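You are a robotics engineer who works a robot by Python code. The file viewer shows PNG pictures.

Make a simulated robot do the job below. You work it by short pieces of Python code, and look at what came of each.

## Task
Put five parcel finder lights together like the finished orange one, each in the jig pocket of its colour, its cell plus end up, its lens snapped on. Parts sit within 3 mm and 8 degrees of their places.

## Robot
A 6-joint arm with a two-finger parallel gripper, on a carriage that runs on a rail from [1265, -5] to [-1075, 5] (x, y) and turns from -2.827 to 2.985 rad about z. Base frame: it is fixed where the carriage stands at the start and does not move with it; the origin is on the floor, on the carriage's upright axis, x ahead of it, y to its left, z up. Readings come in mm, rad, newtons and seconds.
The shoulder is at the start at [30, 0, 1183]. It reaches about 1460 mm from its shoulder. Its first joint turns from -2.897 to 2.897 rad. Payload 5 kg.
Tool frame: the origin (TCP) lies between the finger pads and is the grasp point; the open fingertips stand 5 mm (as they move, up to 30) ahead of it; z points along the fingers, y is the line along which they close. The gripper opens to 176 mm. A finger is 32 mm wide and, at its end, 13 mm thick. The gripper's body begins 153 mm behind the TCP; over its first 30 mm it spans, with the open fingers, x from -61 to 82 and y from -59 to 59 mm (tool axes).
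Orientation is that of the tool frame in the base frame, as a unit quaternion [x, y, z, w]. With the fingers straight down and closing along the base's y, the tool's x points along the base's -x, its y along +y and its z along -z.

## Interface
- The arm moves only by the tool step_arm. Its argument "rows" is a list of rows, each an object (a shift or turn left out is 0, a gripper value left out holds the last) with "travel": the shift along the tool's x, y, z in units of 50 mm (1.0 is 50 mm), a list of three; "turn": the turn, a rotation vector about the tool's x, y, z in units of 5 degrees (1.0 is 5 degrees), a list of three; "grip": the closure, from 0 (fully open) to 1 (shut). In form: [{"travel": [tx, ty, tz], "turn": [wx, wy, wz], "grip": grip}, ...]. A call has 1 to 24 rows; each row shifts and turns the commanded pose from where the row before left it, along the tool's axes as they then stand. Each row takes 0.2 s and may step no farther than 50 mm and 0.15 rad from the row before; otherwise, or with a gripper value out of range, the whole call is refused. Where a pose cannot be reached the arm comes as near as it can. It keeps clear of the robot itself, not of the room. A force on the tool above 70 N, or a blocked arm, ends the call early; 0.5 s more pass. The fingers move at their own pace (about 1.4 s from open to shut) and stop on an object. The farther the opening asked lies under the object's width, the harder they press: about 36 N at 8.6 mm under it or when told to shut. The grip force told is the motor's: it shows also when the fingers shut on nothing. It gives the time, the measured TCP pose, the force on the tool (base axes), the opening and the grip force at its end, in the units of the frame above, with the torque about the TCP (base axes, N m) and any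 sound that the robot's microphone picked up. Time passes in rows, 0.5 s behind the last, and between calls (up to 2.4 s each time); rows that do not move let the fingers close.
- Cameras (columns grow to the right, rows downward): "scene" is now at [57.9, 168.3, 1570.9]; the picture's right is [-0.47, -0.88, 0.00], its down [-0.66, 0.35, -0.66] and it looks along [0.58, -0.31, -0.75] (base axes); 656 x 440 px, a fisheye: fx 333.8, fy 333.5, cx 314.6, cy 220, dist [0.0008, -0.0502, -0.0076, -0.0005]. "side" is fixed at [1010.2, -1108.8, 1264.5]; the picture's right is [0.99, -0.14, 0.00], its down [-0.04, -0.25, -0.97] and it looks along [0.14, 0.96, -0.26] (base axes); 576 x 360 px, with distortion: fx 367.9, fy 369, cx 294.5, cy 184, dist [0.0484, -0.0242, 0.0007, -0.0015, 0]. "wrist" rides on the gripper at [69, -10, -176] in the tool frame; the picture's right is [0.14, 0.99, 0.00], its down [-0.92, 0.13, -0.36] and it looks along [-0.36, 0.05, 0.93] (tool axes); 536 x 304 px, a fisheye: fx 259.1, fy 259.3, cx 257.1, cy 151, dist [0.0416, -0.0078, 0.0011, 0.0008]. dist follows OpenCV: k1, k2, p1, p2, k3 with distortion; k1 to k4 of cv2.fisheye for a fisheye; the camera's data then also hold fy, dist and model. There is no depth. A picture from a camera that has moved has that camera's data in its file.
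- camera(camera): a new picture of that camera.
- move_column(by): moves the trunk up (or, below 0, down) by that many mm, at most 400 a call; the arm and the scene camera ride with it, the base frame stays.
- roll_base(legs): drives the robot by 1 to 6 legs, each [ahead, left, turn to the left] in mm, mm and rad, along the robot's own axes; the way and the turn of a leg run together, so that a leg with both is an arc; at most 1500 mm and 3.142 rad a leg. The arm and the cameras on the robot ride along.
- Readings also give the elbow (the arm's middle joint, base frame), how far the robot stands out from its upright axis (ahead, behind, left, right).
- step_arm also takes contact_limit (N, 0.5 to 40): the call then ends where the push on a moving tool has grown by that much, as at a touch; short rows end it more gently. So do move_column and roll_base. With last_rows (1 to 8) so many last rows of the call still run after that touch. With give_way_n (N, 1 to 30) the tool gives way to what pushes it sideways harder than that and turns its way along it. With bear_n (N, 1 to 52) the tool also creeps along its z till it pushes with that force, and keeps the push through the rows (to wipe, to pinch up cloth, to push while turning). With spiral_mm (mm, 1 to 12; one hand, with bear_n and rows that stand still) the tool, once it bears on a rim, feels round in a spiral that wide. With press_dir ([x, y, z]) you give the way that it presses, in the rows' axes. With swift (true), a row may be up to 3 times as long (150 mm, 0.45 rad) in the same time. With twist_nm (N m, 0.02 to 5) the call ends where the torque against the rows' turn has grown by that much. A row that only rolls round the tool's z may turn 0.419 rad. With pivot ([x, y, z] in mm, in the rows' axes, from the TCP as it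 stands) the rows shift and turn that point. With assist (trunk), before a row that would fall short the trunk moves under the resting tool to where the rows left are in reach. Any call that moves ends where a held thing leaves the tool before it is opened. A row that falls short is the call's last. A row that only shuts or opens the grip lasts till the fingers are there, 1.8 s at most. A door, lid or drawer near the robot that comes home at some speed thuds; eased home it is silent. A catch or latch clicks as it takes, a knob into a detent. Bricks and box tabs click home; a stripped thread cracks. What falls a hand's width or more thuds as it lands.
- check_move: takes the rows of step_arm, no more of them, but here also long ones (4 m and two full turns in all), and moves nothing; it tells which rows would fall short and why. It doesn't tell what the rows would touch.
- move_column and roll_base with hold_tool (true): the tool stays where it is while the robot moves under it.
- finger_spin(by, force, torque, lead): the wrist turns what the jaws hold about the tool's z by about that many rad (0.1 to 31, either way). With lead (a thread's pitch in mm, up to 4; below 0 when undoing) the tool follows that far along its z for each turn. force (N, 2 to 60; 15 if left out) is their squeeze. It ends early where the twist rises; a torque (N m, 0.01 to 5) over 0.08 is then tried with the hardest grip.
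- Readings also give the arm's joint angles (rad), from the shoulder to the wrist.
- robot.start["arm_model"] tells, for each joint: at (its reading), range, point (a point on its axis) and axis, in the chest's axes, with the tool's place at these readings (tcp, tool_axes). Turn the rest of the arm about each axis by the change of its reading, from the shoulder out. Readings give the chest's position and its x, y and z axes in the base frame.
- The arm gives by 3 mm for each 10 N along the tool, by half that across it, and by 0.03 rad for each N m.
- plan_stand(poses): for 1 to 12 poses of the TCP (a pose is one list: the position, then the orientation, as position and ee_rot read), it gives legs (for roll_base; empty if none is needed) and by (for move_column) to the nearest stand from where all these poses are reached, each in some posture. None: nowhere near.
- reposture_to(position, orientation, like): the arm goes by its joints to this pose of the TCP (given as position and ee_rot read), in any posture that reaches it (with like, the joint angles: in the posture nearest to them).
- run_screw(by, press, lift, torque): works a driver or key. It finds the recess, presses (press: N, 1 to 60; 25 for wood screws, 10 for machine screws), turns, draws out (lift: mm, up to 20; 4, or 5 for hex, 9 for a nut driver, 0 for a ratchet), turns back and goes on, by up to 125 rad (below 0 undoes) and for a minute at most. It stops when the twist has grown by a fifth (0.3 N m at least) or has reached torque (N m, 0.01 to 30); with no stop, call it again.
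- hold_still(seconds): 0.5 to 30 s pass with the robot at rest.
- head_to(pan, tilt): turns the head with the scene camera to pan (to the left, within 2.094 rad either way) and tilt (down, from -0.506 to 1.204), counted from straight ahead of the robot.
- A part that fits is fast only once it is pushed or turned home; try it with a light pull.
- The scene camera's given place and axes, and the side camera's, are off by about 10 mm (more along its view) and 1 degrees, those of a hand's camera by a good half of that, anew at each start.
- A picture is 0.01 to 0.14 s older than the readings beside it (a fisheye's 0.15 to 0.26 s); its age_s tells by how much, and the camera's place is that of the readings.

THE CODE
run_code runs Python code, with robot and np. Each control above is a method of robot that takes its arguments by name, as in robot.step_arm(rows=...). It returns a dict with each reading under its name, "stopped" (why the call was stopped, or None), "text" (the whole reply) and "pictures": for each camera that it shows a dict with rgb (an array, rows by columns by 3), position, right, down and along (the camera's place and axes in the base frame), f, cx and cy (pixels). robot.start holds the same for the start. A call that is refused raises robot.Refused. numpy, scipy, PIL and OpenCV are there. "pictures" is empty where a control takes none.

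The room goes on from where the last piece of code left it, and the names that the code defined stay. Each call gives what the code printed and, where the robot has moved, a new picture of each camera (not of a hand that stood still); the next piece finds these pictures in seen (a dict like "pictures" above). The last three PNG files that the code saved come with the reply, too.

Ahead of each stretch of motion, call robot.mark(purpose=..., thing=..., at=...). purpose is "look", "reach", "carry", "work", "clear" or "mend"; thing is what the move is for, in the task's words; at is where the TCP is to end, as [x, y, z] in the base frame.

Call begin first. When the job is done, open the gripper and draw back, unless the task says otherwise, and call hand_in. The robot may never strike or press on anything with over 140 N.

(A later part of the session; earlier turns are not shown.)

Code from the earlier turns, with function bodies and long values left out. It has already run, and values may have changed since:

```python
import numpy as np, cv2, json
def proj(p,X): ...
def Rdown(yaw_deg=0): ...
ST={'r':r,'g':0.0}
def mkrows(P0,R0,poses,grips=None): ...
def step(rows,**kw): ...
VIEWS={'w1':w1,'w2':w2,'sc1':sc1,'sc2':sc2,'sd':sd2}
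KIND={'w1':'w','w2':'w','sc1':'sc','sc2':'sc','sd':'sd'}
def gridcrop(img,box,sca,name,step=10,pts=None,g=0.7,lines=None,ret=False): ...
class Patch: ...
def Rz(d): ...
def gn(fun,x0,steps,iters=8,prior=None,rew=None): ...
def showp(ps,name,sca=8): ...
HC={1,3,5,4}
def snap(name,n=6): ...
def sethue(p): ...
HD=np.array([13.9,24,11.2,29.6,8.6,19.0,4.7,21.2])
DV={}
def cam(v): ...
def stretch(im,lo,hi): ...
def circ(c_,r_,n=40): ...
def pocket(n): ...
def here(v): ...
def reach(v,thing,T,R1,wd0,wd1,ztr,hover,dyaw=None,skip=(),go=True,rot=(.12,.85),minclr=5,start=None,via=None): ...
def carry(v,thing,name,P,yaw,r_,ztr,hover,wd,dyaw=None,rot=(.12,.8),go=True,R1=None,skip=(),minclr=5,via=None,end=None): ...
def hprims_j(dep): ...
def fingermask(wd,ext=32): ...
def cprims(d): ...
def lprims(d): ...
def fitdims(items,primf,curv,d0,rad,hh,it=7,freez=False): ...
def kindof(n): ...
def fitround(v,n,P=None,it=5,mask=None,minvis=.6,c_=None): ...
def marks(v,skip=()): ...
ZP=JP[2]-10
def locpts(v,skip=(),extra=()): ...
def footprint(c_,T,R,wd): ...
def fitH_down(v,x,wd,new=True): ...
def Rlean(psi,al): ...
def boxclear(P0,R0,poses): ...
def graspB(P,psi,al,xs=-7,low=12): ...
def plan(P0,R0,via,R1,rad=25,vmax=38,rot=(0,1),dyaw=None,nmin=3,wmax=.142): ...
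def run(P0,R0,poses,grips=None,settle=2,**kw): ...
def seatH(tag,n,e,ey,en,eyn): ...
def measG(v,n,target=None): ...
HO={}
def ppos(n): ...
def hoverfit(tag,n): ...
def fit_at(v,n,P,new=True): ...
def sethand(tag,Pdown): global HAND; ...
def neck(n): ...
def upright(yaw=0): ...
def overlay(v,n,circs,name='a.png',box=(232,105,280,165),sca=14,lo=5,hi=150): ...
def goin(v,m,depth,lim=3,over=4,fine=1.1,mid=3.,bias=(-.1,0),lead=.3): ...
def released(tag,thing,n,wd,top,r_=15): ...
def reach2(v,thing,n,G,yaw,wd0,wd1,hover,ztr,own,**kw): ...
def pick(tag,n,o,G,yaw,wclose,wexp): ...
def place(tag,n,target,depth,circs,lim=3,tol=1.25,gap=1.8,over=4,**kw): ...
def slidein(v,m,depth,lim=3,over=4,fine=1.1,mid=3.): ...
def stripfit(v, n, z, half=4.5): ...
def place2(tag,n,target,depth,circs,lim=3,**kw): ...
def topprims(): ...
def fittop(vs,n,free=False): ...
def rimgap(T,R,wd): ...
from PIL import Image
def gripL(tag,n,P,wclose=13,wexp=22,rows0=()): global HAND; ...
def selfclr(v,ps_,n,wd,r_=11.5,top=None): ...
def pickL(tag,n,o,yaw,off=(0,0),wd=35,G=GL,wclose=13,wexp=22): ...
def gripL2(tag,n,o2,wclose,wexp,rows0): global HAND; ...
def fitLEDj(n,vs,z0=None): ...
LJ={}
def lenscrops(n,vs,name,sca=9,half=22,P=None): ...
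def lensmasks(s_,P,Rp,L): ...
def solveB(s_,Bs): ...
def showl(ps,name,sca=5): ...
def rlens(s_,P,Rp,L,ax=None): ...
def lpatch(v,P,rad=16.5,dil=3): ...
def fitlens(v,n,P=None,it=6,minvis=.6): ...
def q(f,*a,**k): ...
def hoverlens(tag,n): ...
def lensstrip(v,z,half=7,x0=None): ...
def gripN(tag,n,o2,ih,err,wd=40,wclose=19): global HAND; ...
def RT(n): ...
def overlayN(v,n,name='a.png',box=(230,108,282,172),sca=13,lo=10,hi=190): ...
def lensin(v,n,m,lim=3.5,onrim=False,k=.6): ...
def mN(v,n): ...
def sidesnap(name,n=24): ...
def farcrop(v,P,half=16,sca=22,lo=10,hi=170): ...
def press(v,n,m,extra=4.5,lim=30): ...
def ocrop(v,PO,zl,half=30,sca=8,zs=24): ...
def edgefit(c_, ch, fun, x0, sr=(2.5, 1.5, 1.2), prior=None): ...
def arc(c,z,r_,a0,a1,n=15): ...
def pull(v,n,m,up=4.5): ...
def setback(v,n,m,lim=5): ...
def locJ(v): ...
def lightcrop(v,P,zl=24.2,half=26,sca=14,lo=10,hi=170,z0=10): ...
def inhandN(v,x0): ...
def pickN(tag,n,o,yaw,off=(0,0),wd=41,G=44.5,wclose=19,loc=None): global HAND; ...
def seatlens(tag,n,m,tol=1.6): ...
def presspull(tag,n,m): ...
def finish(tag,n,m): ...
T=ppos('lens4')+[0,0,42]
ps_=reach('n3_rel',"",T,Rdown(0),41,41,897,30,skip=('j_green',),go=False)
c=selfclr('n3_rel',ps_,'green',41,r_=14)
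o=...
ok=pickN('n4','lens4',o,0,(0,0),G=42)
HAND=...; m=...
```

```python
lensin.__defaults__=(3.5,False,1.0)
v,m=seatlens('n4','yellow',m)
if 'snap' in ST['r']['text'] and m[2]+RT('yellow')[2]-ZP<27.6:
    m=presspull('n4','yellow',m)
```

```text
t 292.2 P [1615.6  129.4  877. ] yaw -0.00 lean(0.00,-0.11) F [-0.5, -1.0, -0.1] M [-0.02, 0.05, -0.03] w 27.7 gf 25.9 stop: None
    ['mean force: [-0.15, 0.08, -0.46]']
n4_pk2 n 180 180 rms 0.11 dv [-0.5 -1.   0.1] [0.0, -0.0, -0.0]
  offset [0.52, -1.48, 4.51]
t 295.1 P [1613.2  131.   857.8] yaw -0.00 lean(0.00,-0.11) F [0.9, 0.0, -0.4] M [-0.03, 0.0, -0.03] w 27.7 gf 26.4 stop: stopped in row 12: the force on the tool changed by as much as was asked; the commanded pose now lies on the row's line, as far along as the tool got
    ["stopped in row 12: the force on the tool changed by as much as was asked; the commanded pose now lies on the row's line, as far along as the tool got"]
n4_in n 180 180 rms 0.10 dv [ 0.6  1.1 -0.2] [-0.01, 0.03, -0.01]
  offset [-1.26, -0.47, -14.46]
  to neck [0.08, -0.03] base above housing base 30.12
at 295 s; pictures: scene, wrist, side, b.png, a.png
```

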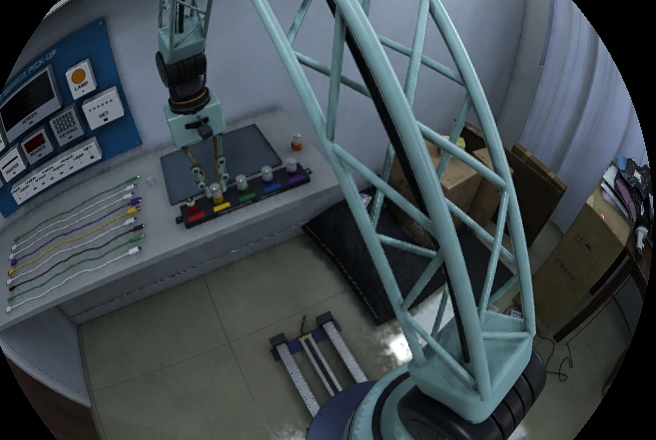

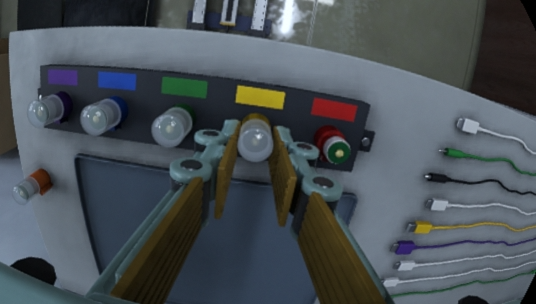

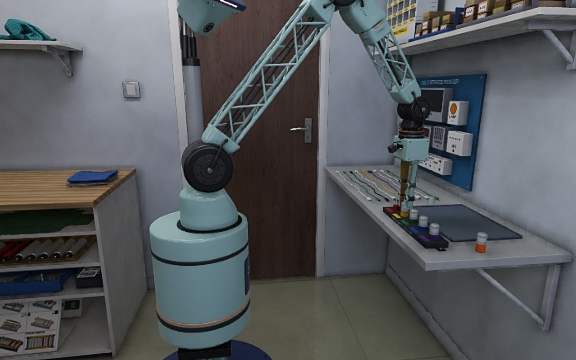

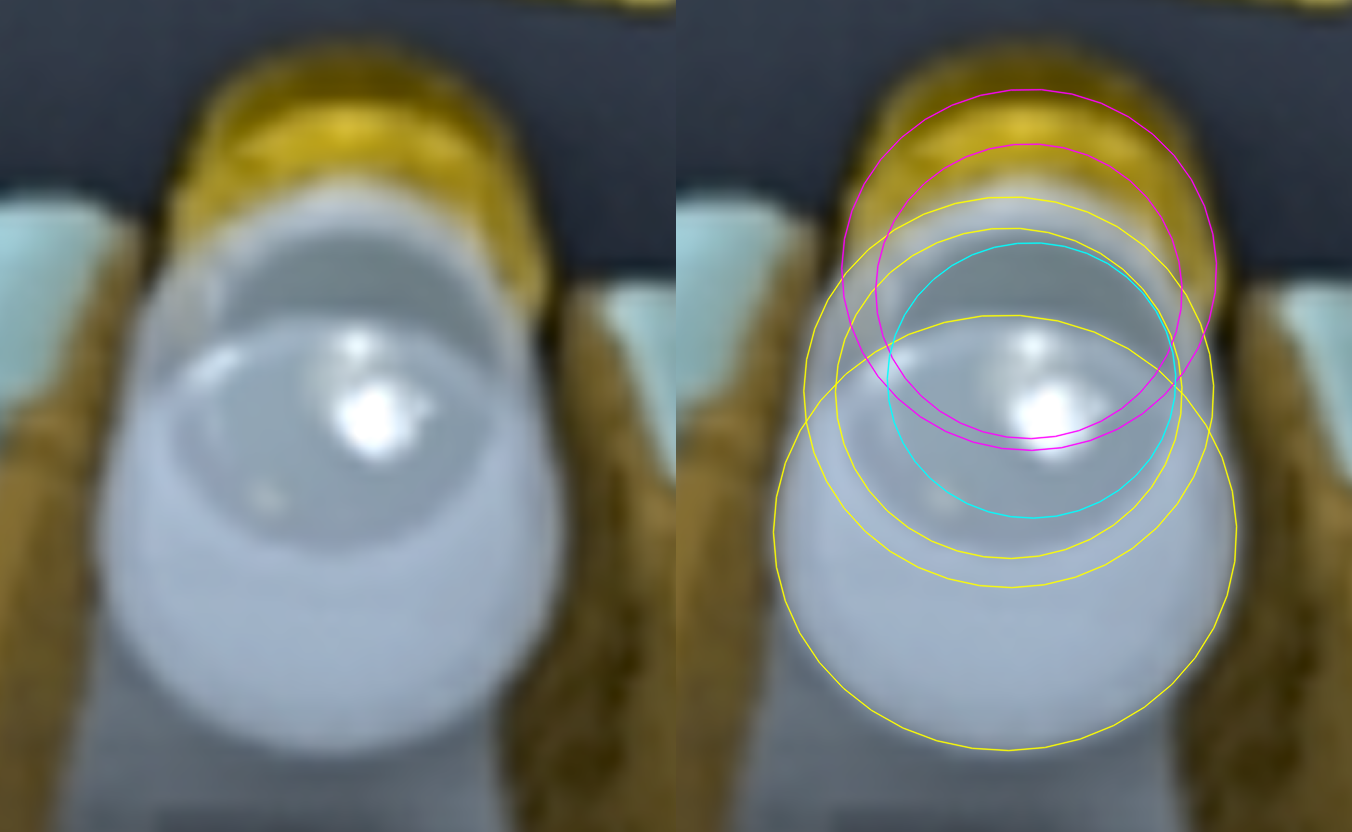

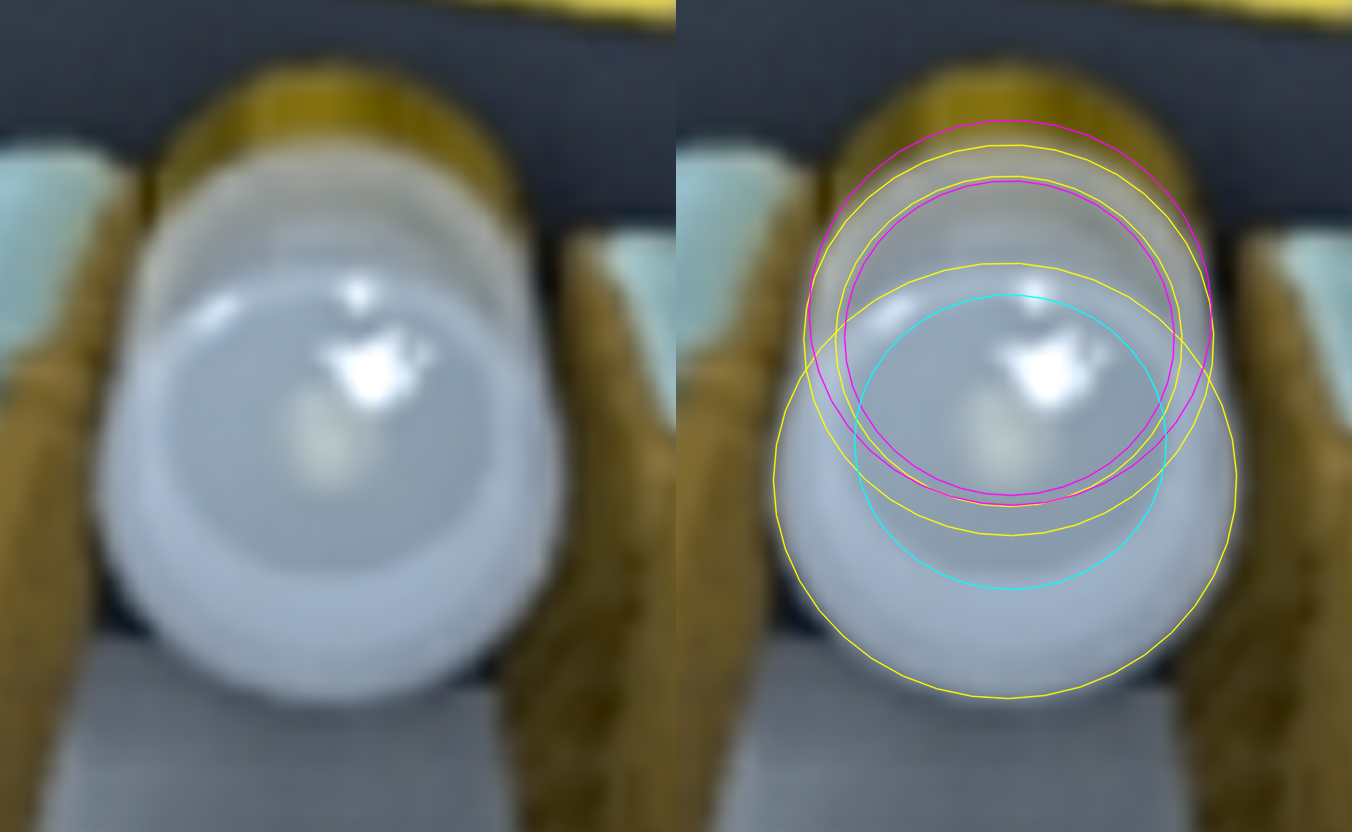

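```python
def again(v,n,m,d=(0,0),lim=5,tot=10):
    P0,R0=here(v);d=np.r_[d,0.]
    poses=[(P0+d-[0,0,.2],R0)]+[(P0+d-[0,0,z],R0) for z in np.arange(1.2,tot+.1,1.1)]
    return step(mkrows(P0,R0,poses),contact_limit=lim)
again('n4_in','yellow',m,d=(-.2,0));VIEWS['n4_in0']=VIEWS['n4_in'];snapped='snap' in ST['r']['text'];m=mN('n4_in','yellow')
if snapped and m[2]+RT('yellow')[2]-ZP<27.6:
    m=presspull('n4','yellow',m)
```

```text
t 296.6 P [1613.2  131.   857.7] yaw -0.00 lean(0.00,-0.11) F [-0.1, 0.4, 0.8] M [-0.02, -0.02, 0.01] w 27.7 gf 25.7 stop: stopped in row 5: the force on the tool changed by as much as was asked; the commanded pose now lies on the row's line, as far along as the tool got
    ["stopped in row 5: the force on the tool changed by as much as was asked; the commanded pose now lies on the row's line, as far along as the tool got"]
n4_in n 180 180 rms 0.10 dv [ 0.6  1.  -0.4] [-0.01, 0.03, -0.01]
  offset [-1.35, -0.49, -14.46]
  to neck [-0.0, -0.05] base above housing base 30.11
at 297 s; pictures: scene, wrist, side, a.png
```

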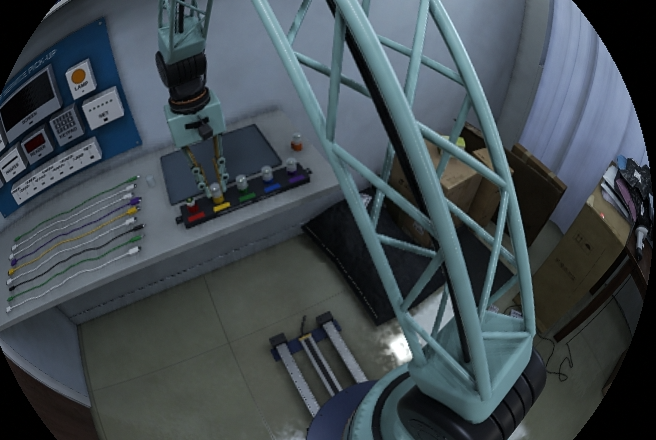

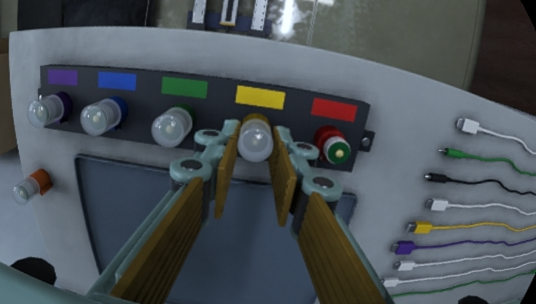

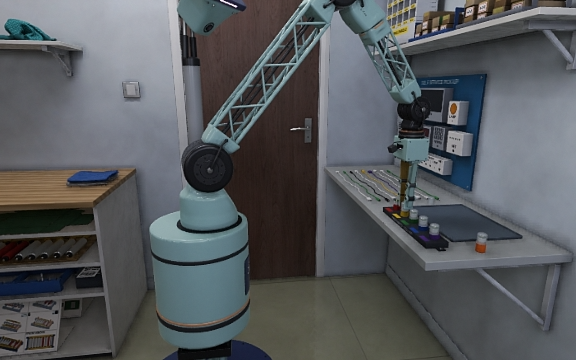

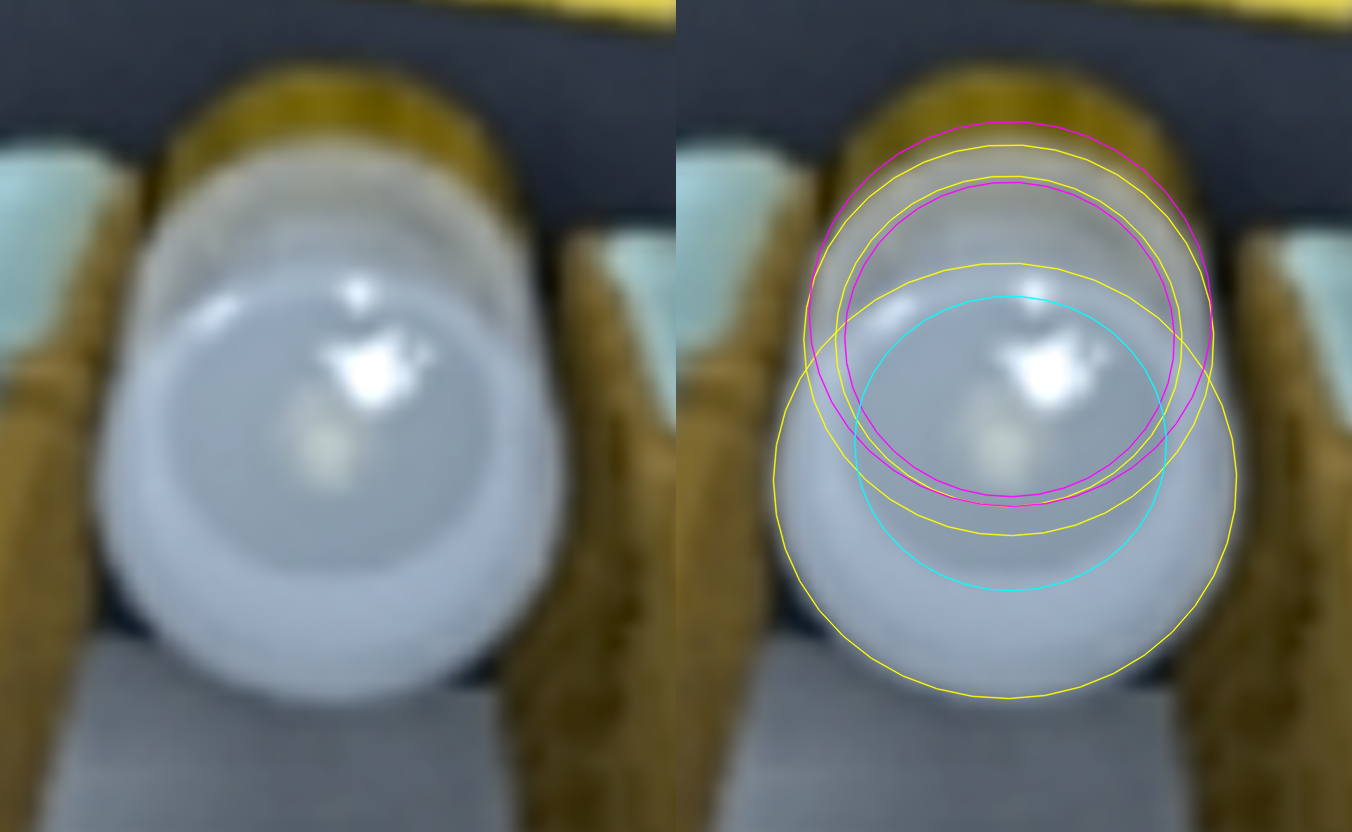

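```python
print(HC)
def fitHN(n,vs,lensmask=False):
    P=pocket(n);ps=[]
    for v in vs:
        c_=cam(v);m_=cv2.dilate(fingermask(VIEWS[v]['gw']).astype(np.uint8),np.ones((3,3)))
        pts=np.r_[circ(LJ[n]-[0,0,.5],12),circ(LJ[n]+[0,0,14],12),circ(neck(n),9.4)];cv2.fillConvexPoly(m_,cv2.convexHull(np.round(proj(c_,pts)).astype(np.int32)),1)
        if v in HELD:
            Pt,Rt=here(v);Pp=Pt+Rt@HELD[v];pts=np.r_[circ(Pp,14.8),circ(Pp+[0,0,29],14.8)];cv2.fillConvexPoly(m_,cv2.convexHull(np.round(proj(c_,pts)).astype(np.int32)),1)
        ps.append(sethue(Patch(c_,P,21,22,m_>0)))
    x,sg,rms=gn(lambda x:np.concatenate([p.render(P+np.r_[x[:2],0],Rz(x[2]),hprims_j(10),HC,HD[0]) for p in ps]),np.r_[0,0,0],[.3,.3,2],6,rew=lambda:[p.reweight() for p in ps]);return x,sg,rms,ps
HELD={}
for n,vs in[('yellow',['n2_hover','n2_down','n2_grip']),('yellow',['n3_pk','n3_pk2','n3_in','n3_pl']),('yellow',['l2_in','n2_in','n2_pk','l3_in']),('green',['n2_hover','n2_down','n2_grip']),('blue',['n2_hover','n2_down','n2_grip']),('red',['n2_hover','n2_down','n2_grip']),('red',['n4_pk','n4_pk2','n4_in'])]:
    x,sg,rms,ps=fitHN(n,vs);print(n,vs,x.round(2).tolist(),sg.round(2).tolist(),'%.1f'%rms,'model',HO[n][:2].round(2).tolist())
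    if n=='yellow' and vs[0]=='n2_hover': showp(ps,'a.png')
ims=[]
for v in['n4_pk2','n4_in0','n4_in']:
    im=VIEWS[v]['f32'];ims.append(gridcrop(stretch(np.repeat((im[...,0]+im[...,1])/2-im[...,2]+40,3).reshape(im.shape),20,130),(236,104,276,140),13,None,g=None,ret=True))
Image.fromarray(np.hstack(ims)).save('b.png')
```

```text
{1, 3, 4, 5}
yellow ['n2_hover', 'n2_down', 'n2_grip'] [0.25, -0.26, 2.15] [0.02, 0.03, 0.26] 5.3 model [-0.05, 0.35]
yellow ['n3_pk', 'n3_pk2', 'n3_in', 'n3_pl'] [0.12, 0.29, 16.0] [0.03, 0.03, 19.86] 3.5 model [-0.05, 0.35]
yellow ['l2_in', 'n2_in', 'n2_pk', 'l3_in'] [0.25, 0.14, -0.53] [0.03, 0.03, 0.43] 4.4 model [-0.05, 0.35]
green ['n2_hover', 'n2_down', 'n2_grip'] [-0.46, 0.03, -2.46] [0.03, 0.03, 0.34] 2.9 model [0.0, 0.1]
blue ['n2_hover', 'n2_down', 'n2_grip'] [-0.05, 0.06, 0.16] [0.02, 0.03, 0.18] 2.9 model [0.45, 0.15]
red ['n2_hover', 'n2_down', 'n2_grip'] [0.06, -0.64, 4.53] [0.03, 0.05, 0.4] 3.8 model [-0.2, 0.4]
red ['n4_pk', 'n4_pk2', 'n4_in'] [-0.35, 0.06, 9.61] [0.03, 0.04, 0.95] 2.6 model [-0.2, 0.4]
at 297 s; pictures: a.png, b.png
```

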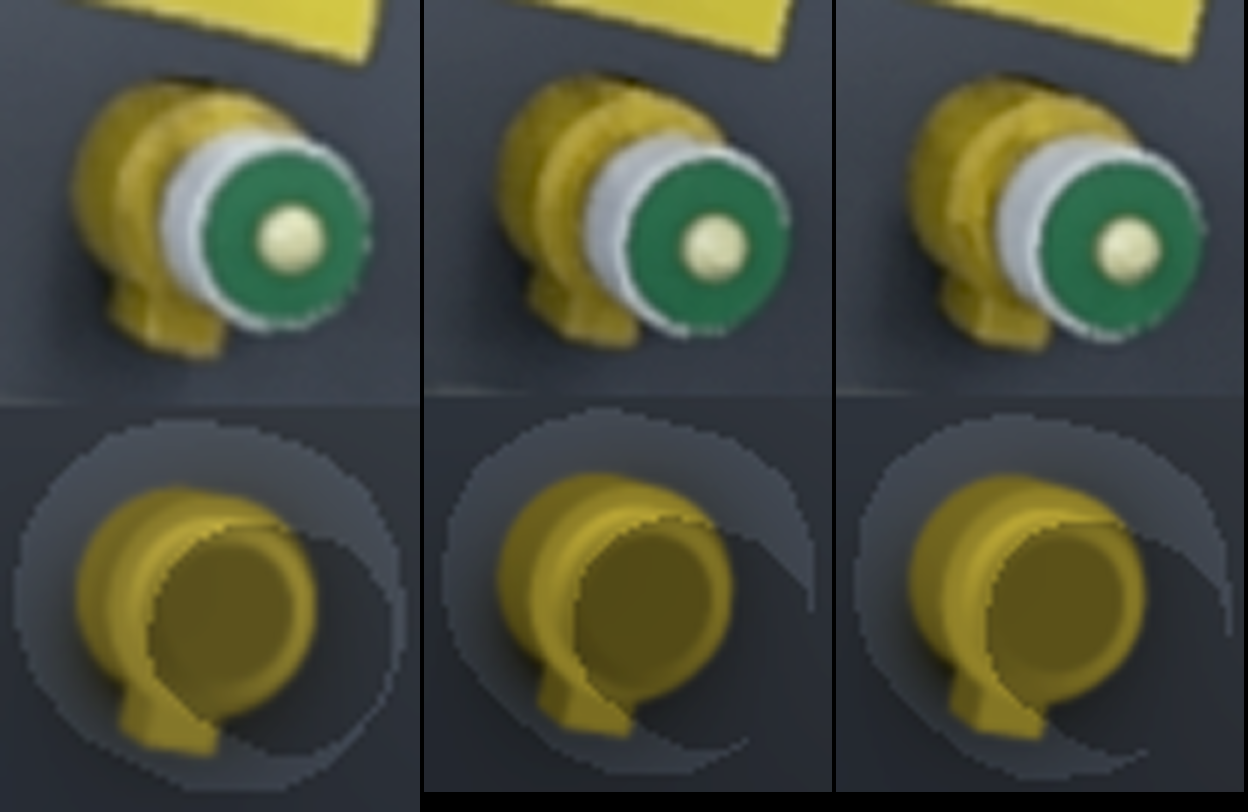

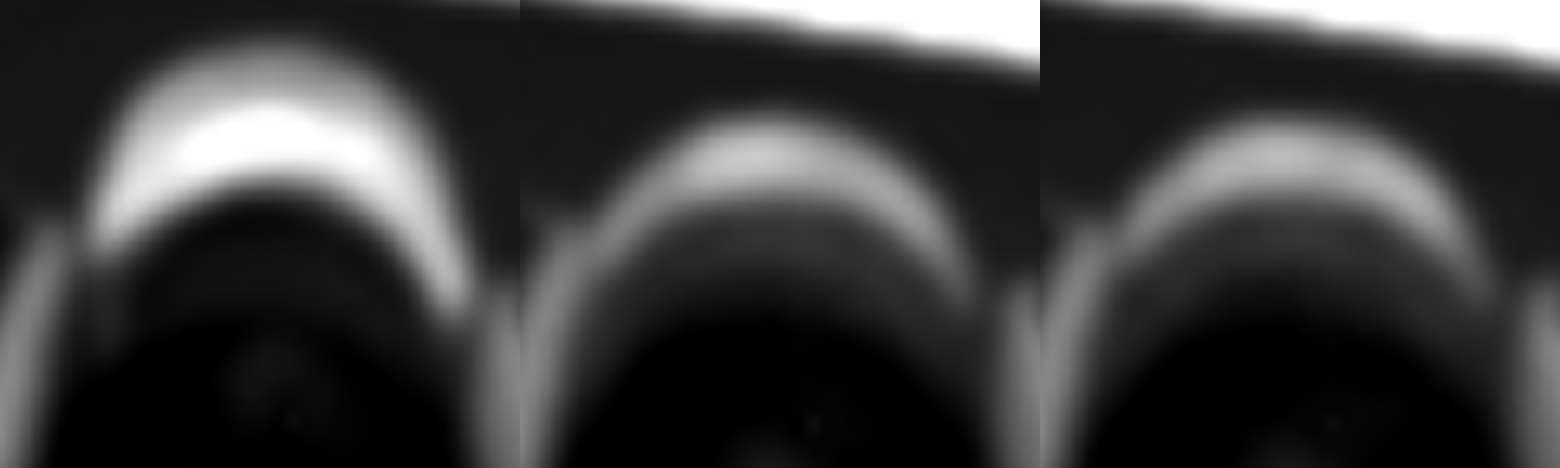

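```python
P0,R0=here('n4_in');d=np.array([.85,-.25,0])
poses=[(P0+d*.6+[0,0,.4],R0),(P0+d+[0,0,.2],R0)]+[(P0+d-[0,0,z],R0) for z in np.arange(.7,10.5,1.1)]
step(mkrows(P0,R0,poses),contact_limit=4);snapped='snap' in ST['r']['text'];VIEWS['n4_in1']=VIEWS['n4_in'];m=mN('n4_in','yellow')
if snapped and m[2]+RT('yellow')[2]-ZP<27.6:
    m=presspull('n4','yellow',m)
```

```text
t 298.2 P [1614.6  129.6  858.1] yaw -0.00 lean(0.00,-0.11) F [0.8, -0.1, 0.7] M [0.0, 0.02, 0.01] w 27.7 gf 26.0 stop: stopped in row 6: the force on the tool changed by as much as was asked; the commanded pose now lies on the row's line, as far along as the tool got
    ["stopped in row 6: the force on the tool changed by as much as was asked; the commanded pose now lies on the row's line, as far along as the tool got"]
n4_in n 180 180 rms 0.11 dv [-0.4 -1.  -0.2] [0.0, -0.01, 0.02]
  offset [-0.71, -0.85, -14.41]
  to neck [0.64, -0.41] base above housing base 30.16
at 298 s; pictures: scene, wrist, side, a.png
```

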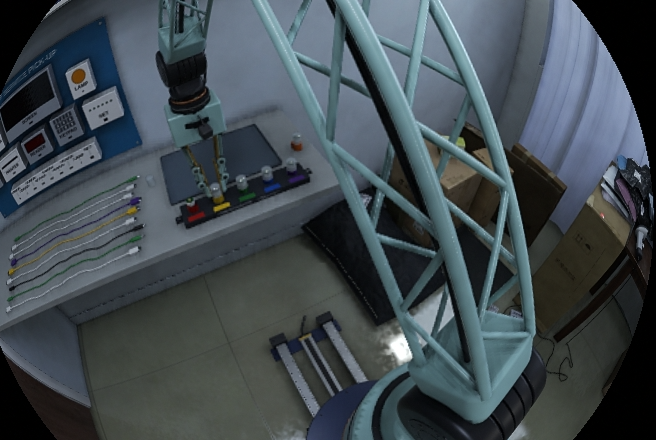

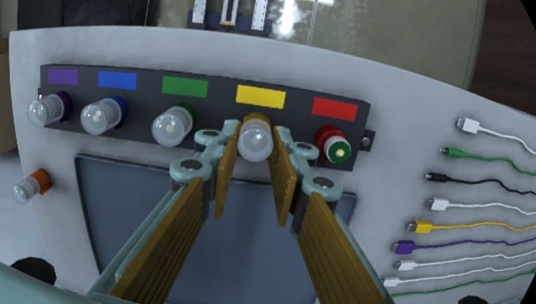

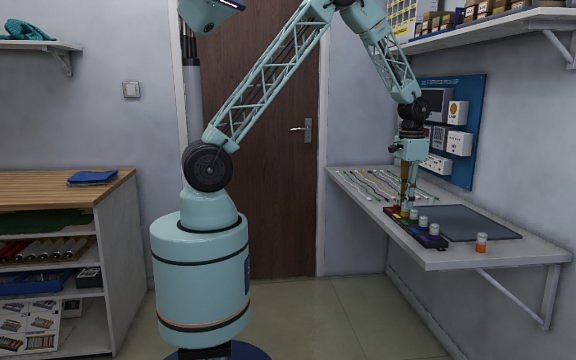

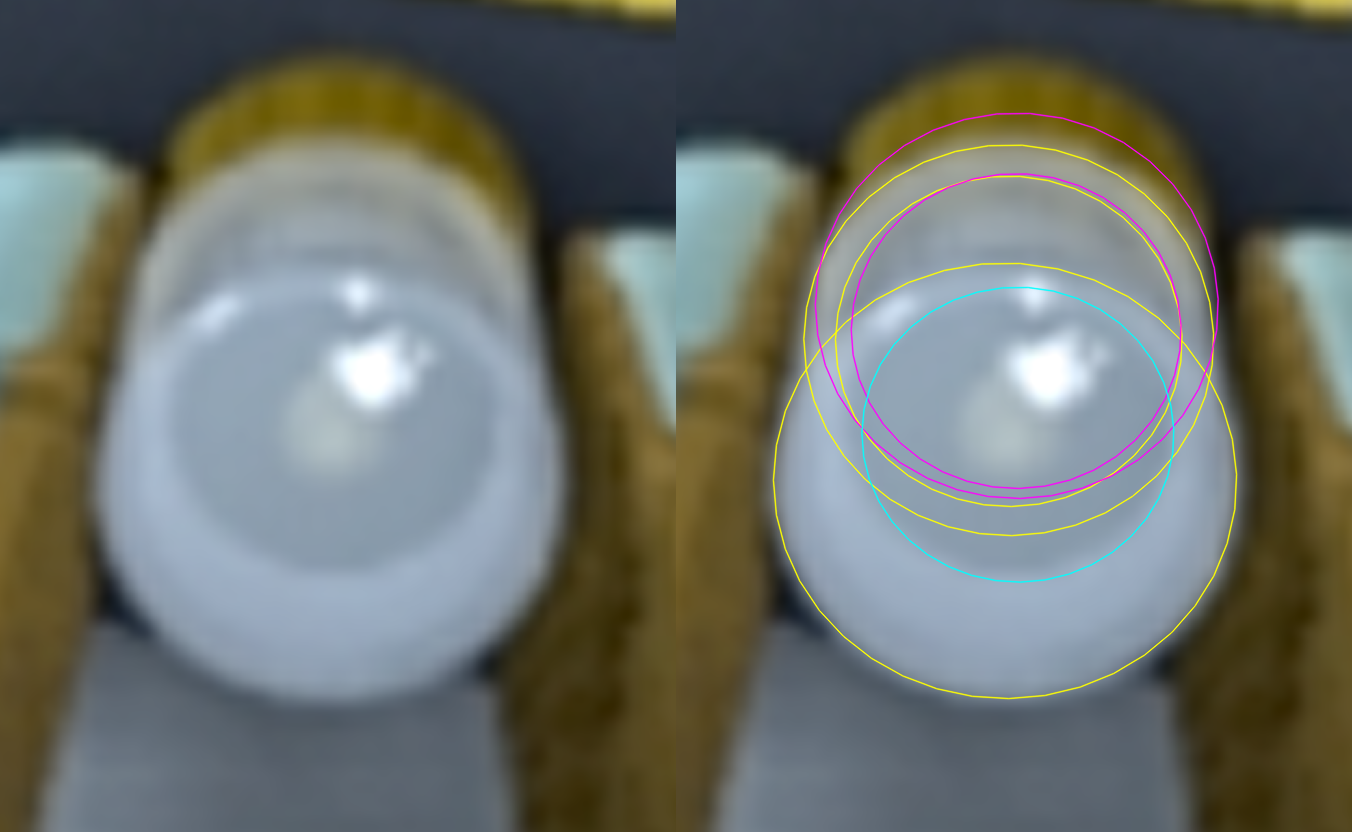

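```python
snap('n4_x',30);DV['n4_x']=DV['n4_in'];VIEWS['n4_x']['position']=VIEWS['n4_in']['position']
ims=[]
for v in['n4_in1','n4_x']:
    im=VIEWS[v]['f32'];Y=im@[.3,.59,.11];Yl=(im[...,0]+im[...,1])/2-im[...,2]
    row=[gridcrop(stretch(np.repeat(Y,3).reshape(im.shape),25,90),(234,106,278,136),12,None,g=None,ret=True),gridcrop(stretch(np.repeat(Y,3).reshape(im.shape),95,150),(234,106,278,136),12,None,g=None,ret=True),gridcrop(stretch(np.repeat(Yl,3).reshape(im.shape),-25,20),(234,106,278,136),12,None,g=None,ret=True)]
    ims.append(np.hstack(row))
Image.fromarray(np.vstack(ims)).save('a.png')
sidesnap('n4_x');KIND['n4_x_side']='sd';KIND['n4_x_scene']='sc'
Image.fromarray(np.hstack([farcrop('n4_x_side',neck('yellow')),farcrop('n4_x_scene',neck('yellow'))])).save('b.png')
print(robot.camera(camera='wrist').keys())
```

```text
dict_keys(['stopped', 'text', 'taken', 'pictures'])
at 298 s; pictures: a.png, b.png
```

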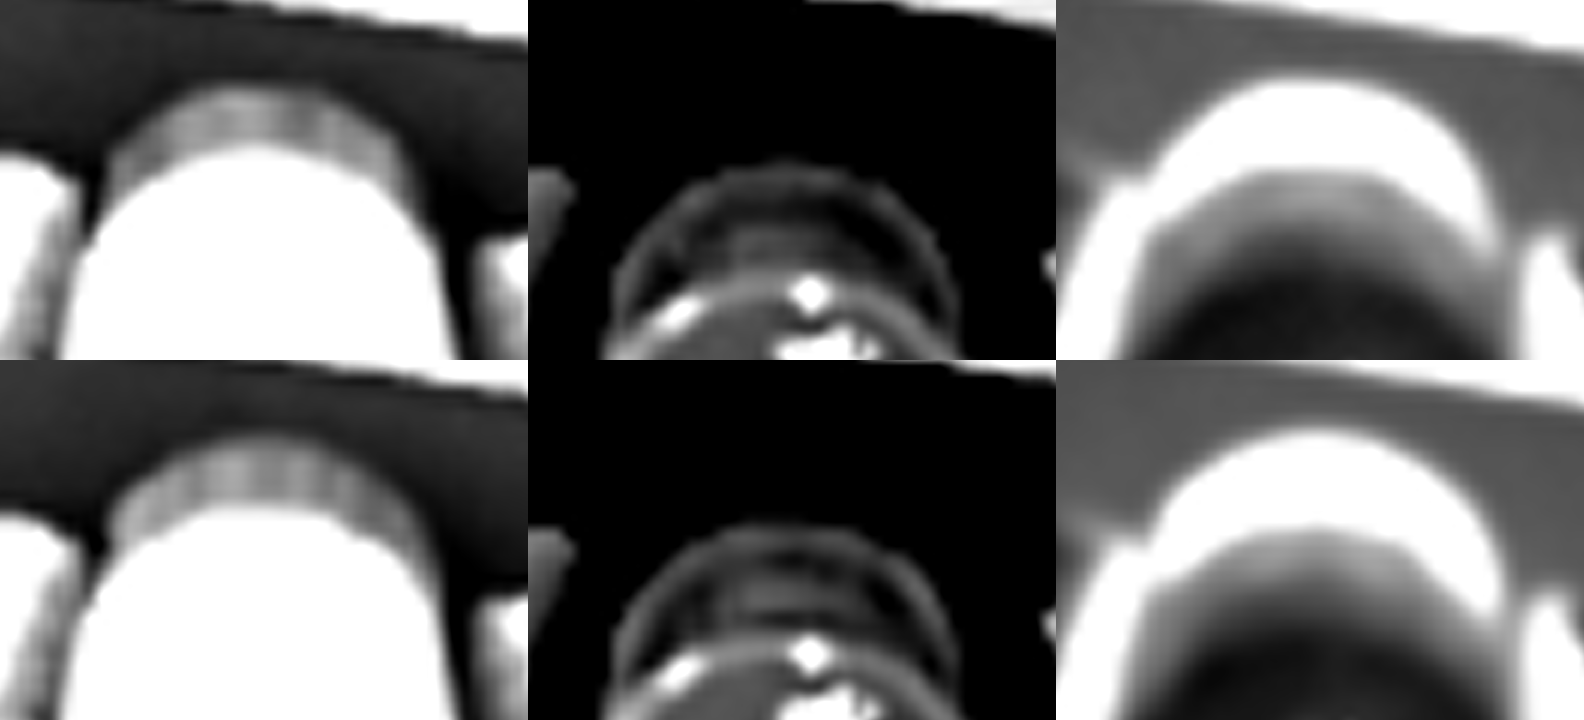

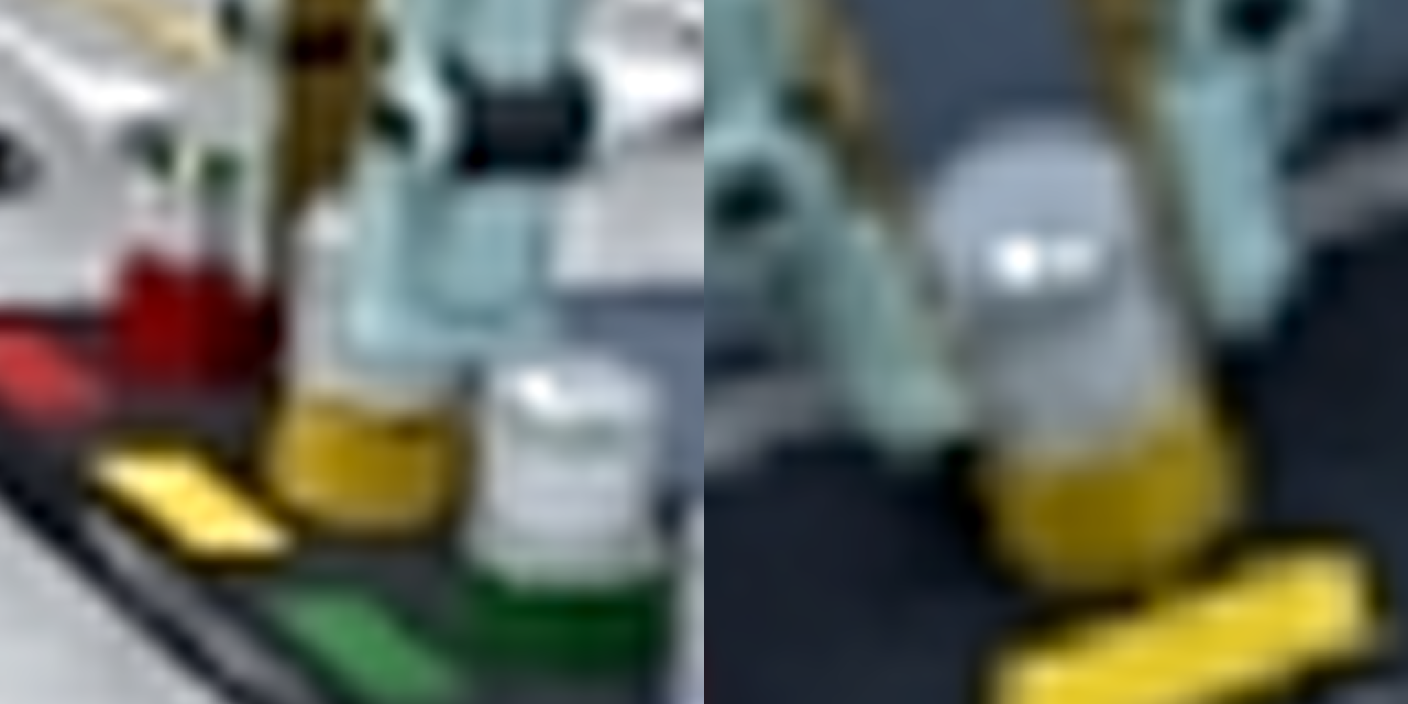

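```python
def wrench(n=10):
    Fs=[];Ms=[]
    for i in range(n):
        r=robot.hold_still(seconds=.5);Fs.append(r['mean force']);Ms.append(r['moment'])
    ST['r']=r;return np.mean(Fs,0),np.mean(Ms,0),np.std(Ms,0)/np.sqrt(n)
P0,R0=here('n4_in')
robot.mark(purpose="work",thing="feel the yellow light's neck with the lens",at=np.round(P0,0).tolist())
step(mkrows(P0,R0,[(P0-[0,0,z],R0) for z in(1,2)])+[{'travel':[0,0,0]}]*2,contact_limit=12)
F,M,sM=wrench(8);r_=R0@HAND[0]/1000;Mc=M-np.cross(r_,F)
print(F.round(2).tolist(),M.round(3).tolist(),sM.round(3).tolist(),'contact at',(np.array([-Mc[1],Mc[0]])/F[2]*1000).round(1))
```

```text
t 299.2 P [1612.6  130.5  854.6] yaw -0.00 lean(0.00,-0.11) F [-0.5, 0.1, 0.3] M [-0.01, -0.04, 0.02] w 27.7 gf 26.1 stop: None
    ['mean force: [0.02, -0.04, -0.05]']
[-0.08, -0.06, 0.33] [0.001, 0.009, 0.002] [0.005, 0.005, 0.004] contact at [-15.2  11.6]
at 303 s; pictures: scene, wrist, side
```

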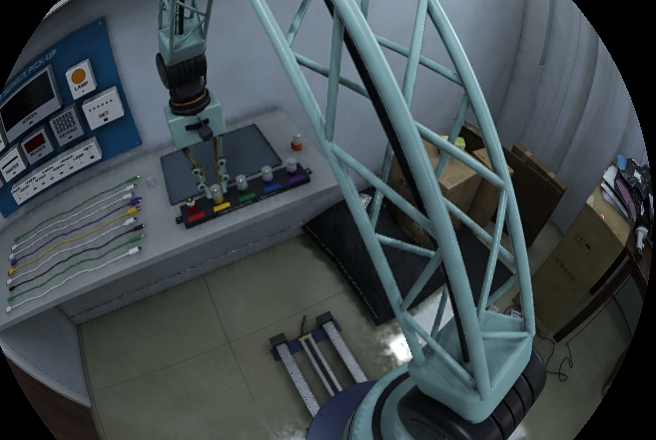

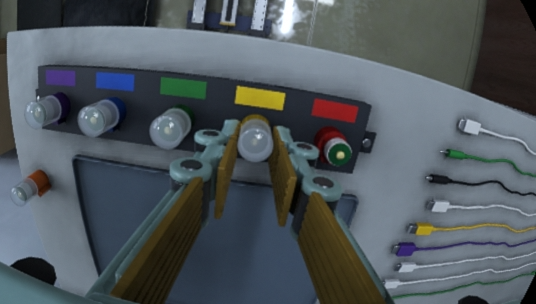

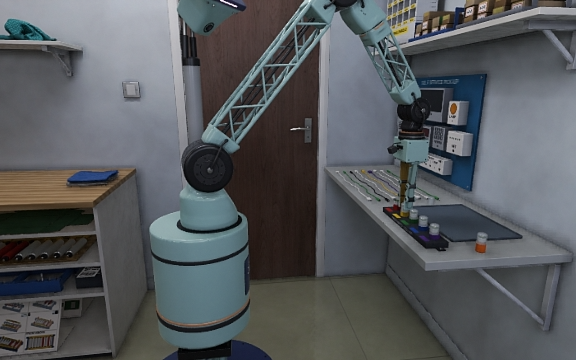

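```python
m=mN('n4_in','yellow');h=m[2]+RT('yellow')[2]-ZP
if h<28.8:
    P0,R0=here('n4_in');tot=max(h-25.8,0)+5.2
    robot.mark(purpose="work",thing="press the yellow light's lens home",at=np.round(P0-[0,0,max(h-25.8,0)],0).tolist())
    k=int(np.ceil(tot/1.3));r=step(mkrows(P0,R0,[(P0-[0,0,tot*(i+1)/k],R0) for i in range(k)])+[{'travel':[0,0,0]}],contact_limit=22)
    m=mN('n4_pr','yellow')
```

```text
n4_in n 180 180 rms 0.10 dv [-0.2  0.5 -0.5] [-0.0, -0.12, 0.02]
  offset [-1.5, -0.32, -17.84]
  to neck [-0.15, 0.13] base above housing base 26.73
t 304.6 P [1613.2  130.   852.2] yaw -0.00 lean(0.11,0.11) F [-0.7, -0.1, 10.3] M [0.04, 0.05, -0.02] w 27.7 gf 26.1 stop: None
    ['heard: snap']
n4_pr n 180 180 rms 0.11 dv [ 0.3 -1.   0.1] [0.0, -0.04, 0.06]
  offset [-1.42, -0.72, -19.22]
  to neck [-0.08, -0.27] base above housing base 25.35
at 305 s; pictures: scene, wrist, side, a.png
```

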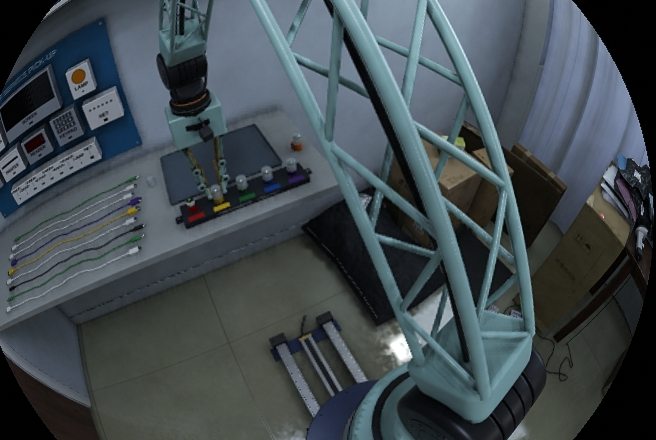

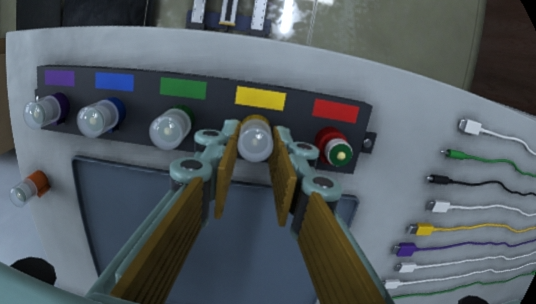

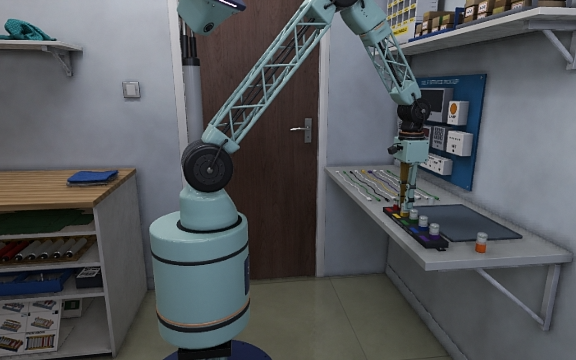

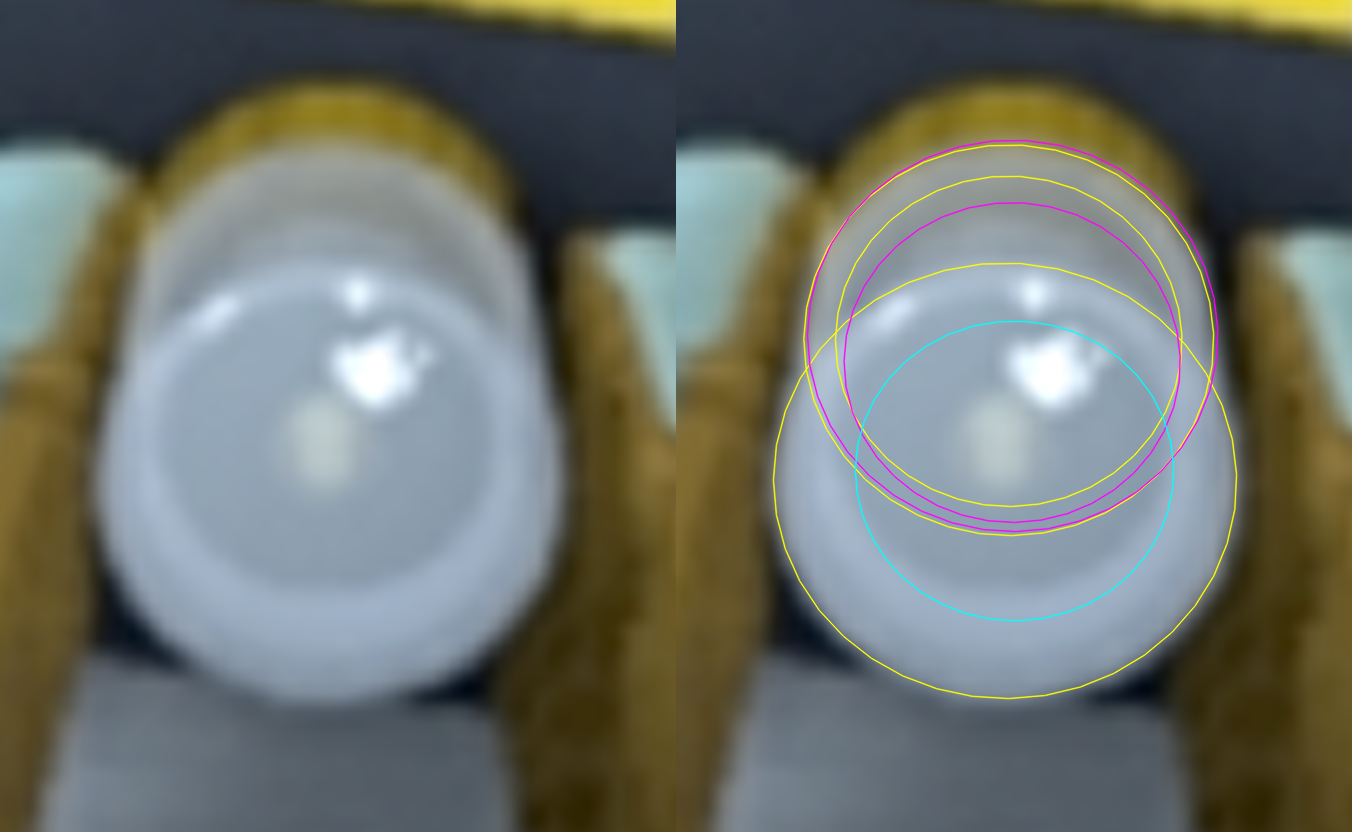

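```python
pull('n4_pr','yellow',m,up=4.2);m=mN('n4_pl','yellow')
ims=[gridcrop(stretch(VIEWS[v]['f32'],10,190),(230,104,282,168),12,None,g=.8,ret=True) for v in('n4_pr','n4_pl')];Image.fromarray(np.hstack(ims)).save('a.png')
```

```text
t 305.9 P [1612.5  129.6  856.7] yaw -0.00 lean(0.11,0.00) F [-0.2, 0.0, -0.3] M [0.04, -0.01, 0.01] w 27.7 gf 25.9 stop: None
    ['mean force: [0.23, -0.28, -0.54]']
n4_pl n 180 180 rms 0.10 dv [ 0.6  0.2 -0.5] [0.0, -0.04, 0.01]
  offset [-1.68, 0.05, -15.97]
  to neck [-0.33, 0.49] base above housing base 28.60
at 306 s; pictures: scene, wrist, side, a.png
```

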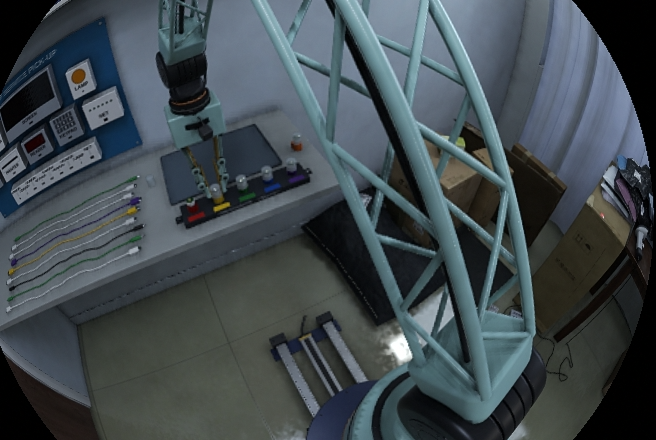

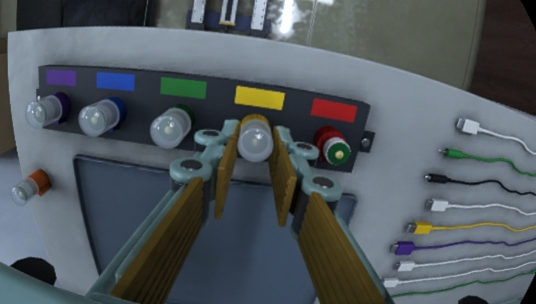

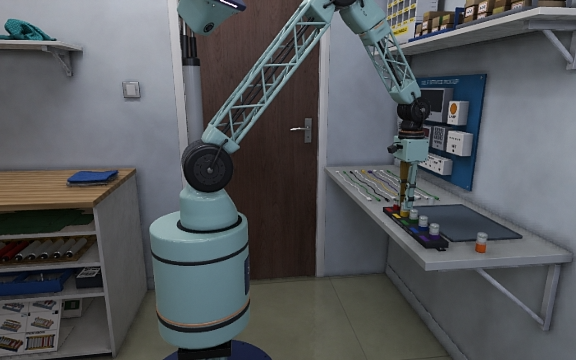

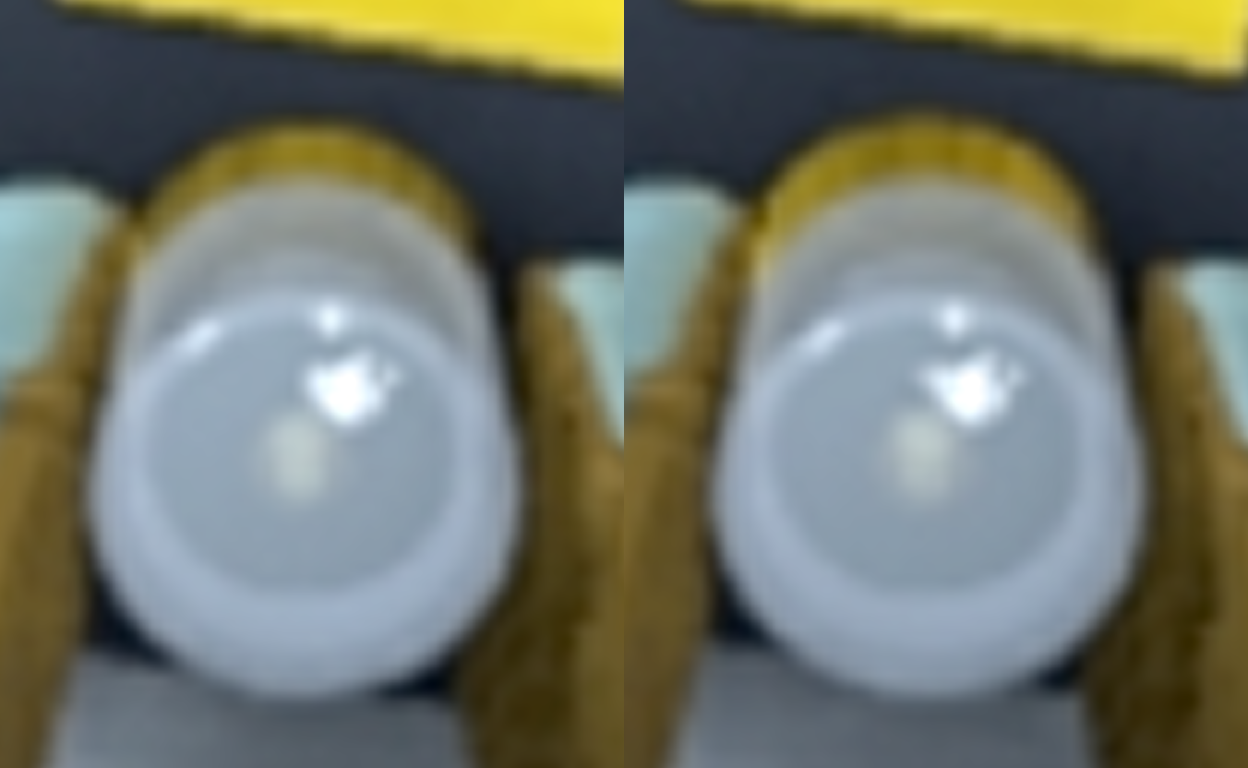

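```python
finish('n4','yellow',m)
T=ppos('lens5')+[0,0,44]
ps_=reach('n4_rel',"",T,Rdown(0),41,41,899,29,skip=('j_yellow',),go=False)
c=selfclr('n4_rel',ps_,'yellow',41,r_=14)
if c>3:
    r=reach('n4_rel',"lens for the red light",T,Rdown(0),41,41,899,29,skip=('j_yellow',))
    o=hoverlens('n5','lens5')
```

```text
t 307.3 P [1612.9  129.3  853.4] yaw -0.00 lean(0.11,0.00) F [-1.4, 0.5, 0.5] M [0.03, 0.01, 0.01] w 27.7 gf 25.8 stop: stopped in row 5: the force on the tool changed by as much as was asked; the commanded pose now lies on the row's line, as far along as the tool got
    ["stopped in row 5: the force on the tool changed by as much as was asked; the commanded pose now lies on the row's line, as far along as the tool got"]
  set back: base 25.53 [0.3, -0.13]
t 308.1 P [1613.1  130.9  852.7] yaw -0.00 lean(0.11,0.00) F [-1.3, -1.0, 0.1] M [-0.01, 0.01, 0.01] w 41.8 gf 0.1 stop: None
    ['mean force: [-0.3, 0.0, 0.31]']
n4_rel n 180 180 rms 0.11 dv [ 0.2 -0.   0.1] [0.0, -0.03, -0.02]
  clearance [('lens5', np.float64(9.8)), ('j_green', np.float64(13.8)), ('j_red', np.float64(16.2)), ('j_blue', np.float64(84.0))]
  rows 10
  clearance [('j_yellow', np.float64(2.6)), ('wall', np.float64(113.7))]
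at 308 s; pictures: scene, wrist, side, b.png
```

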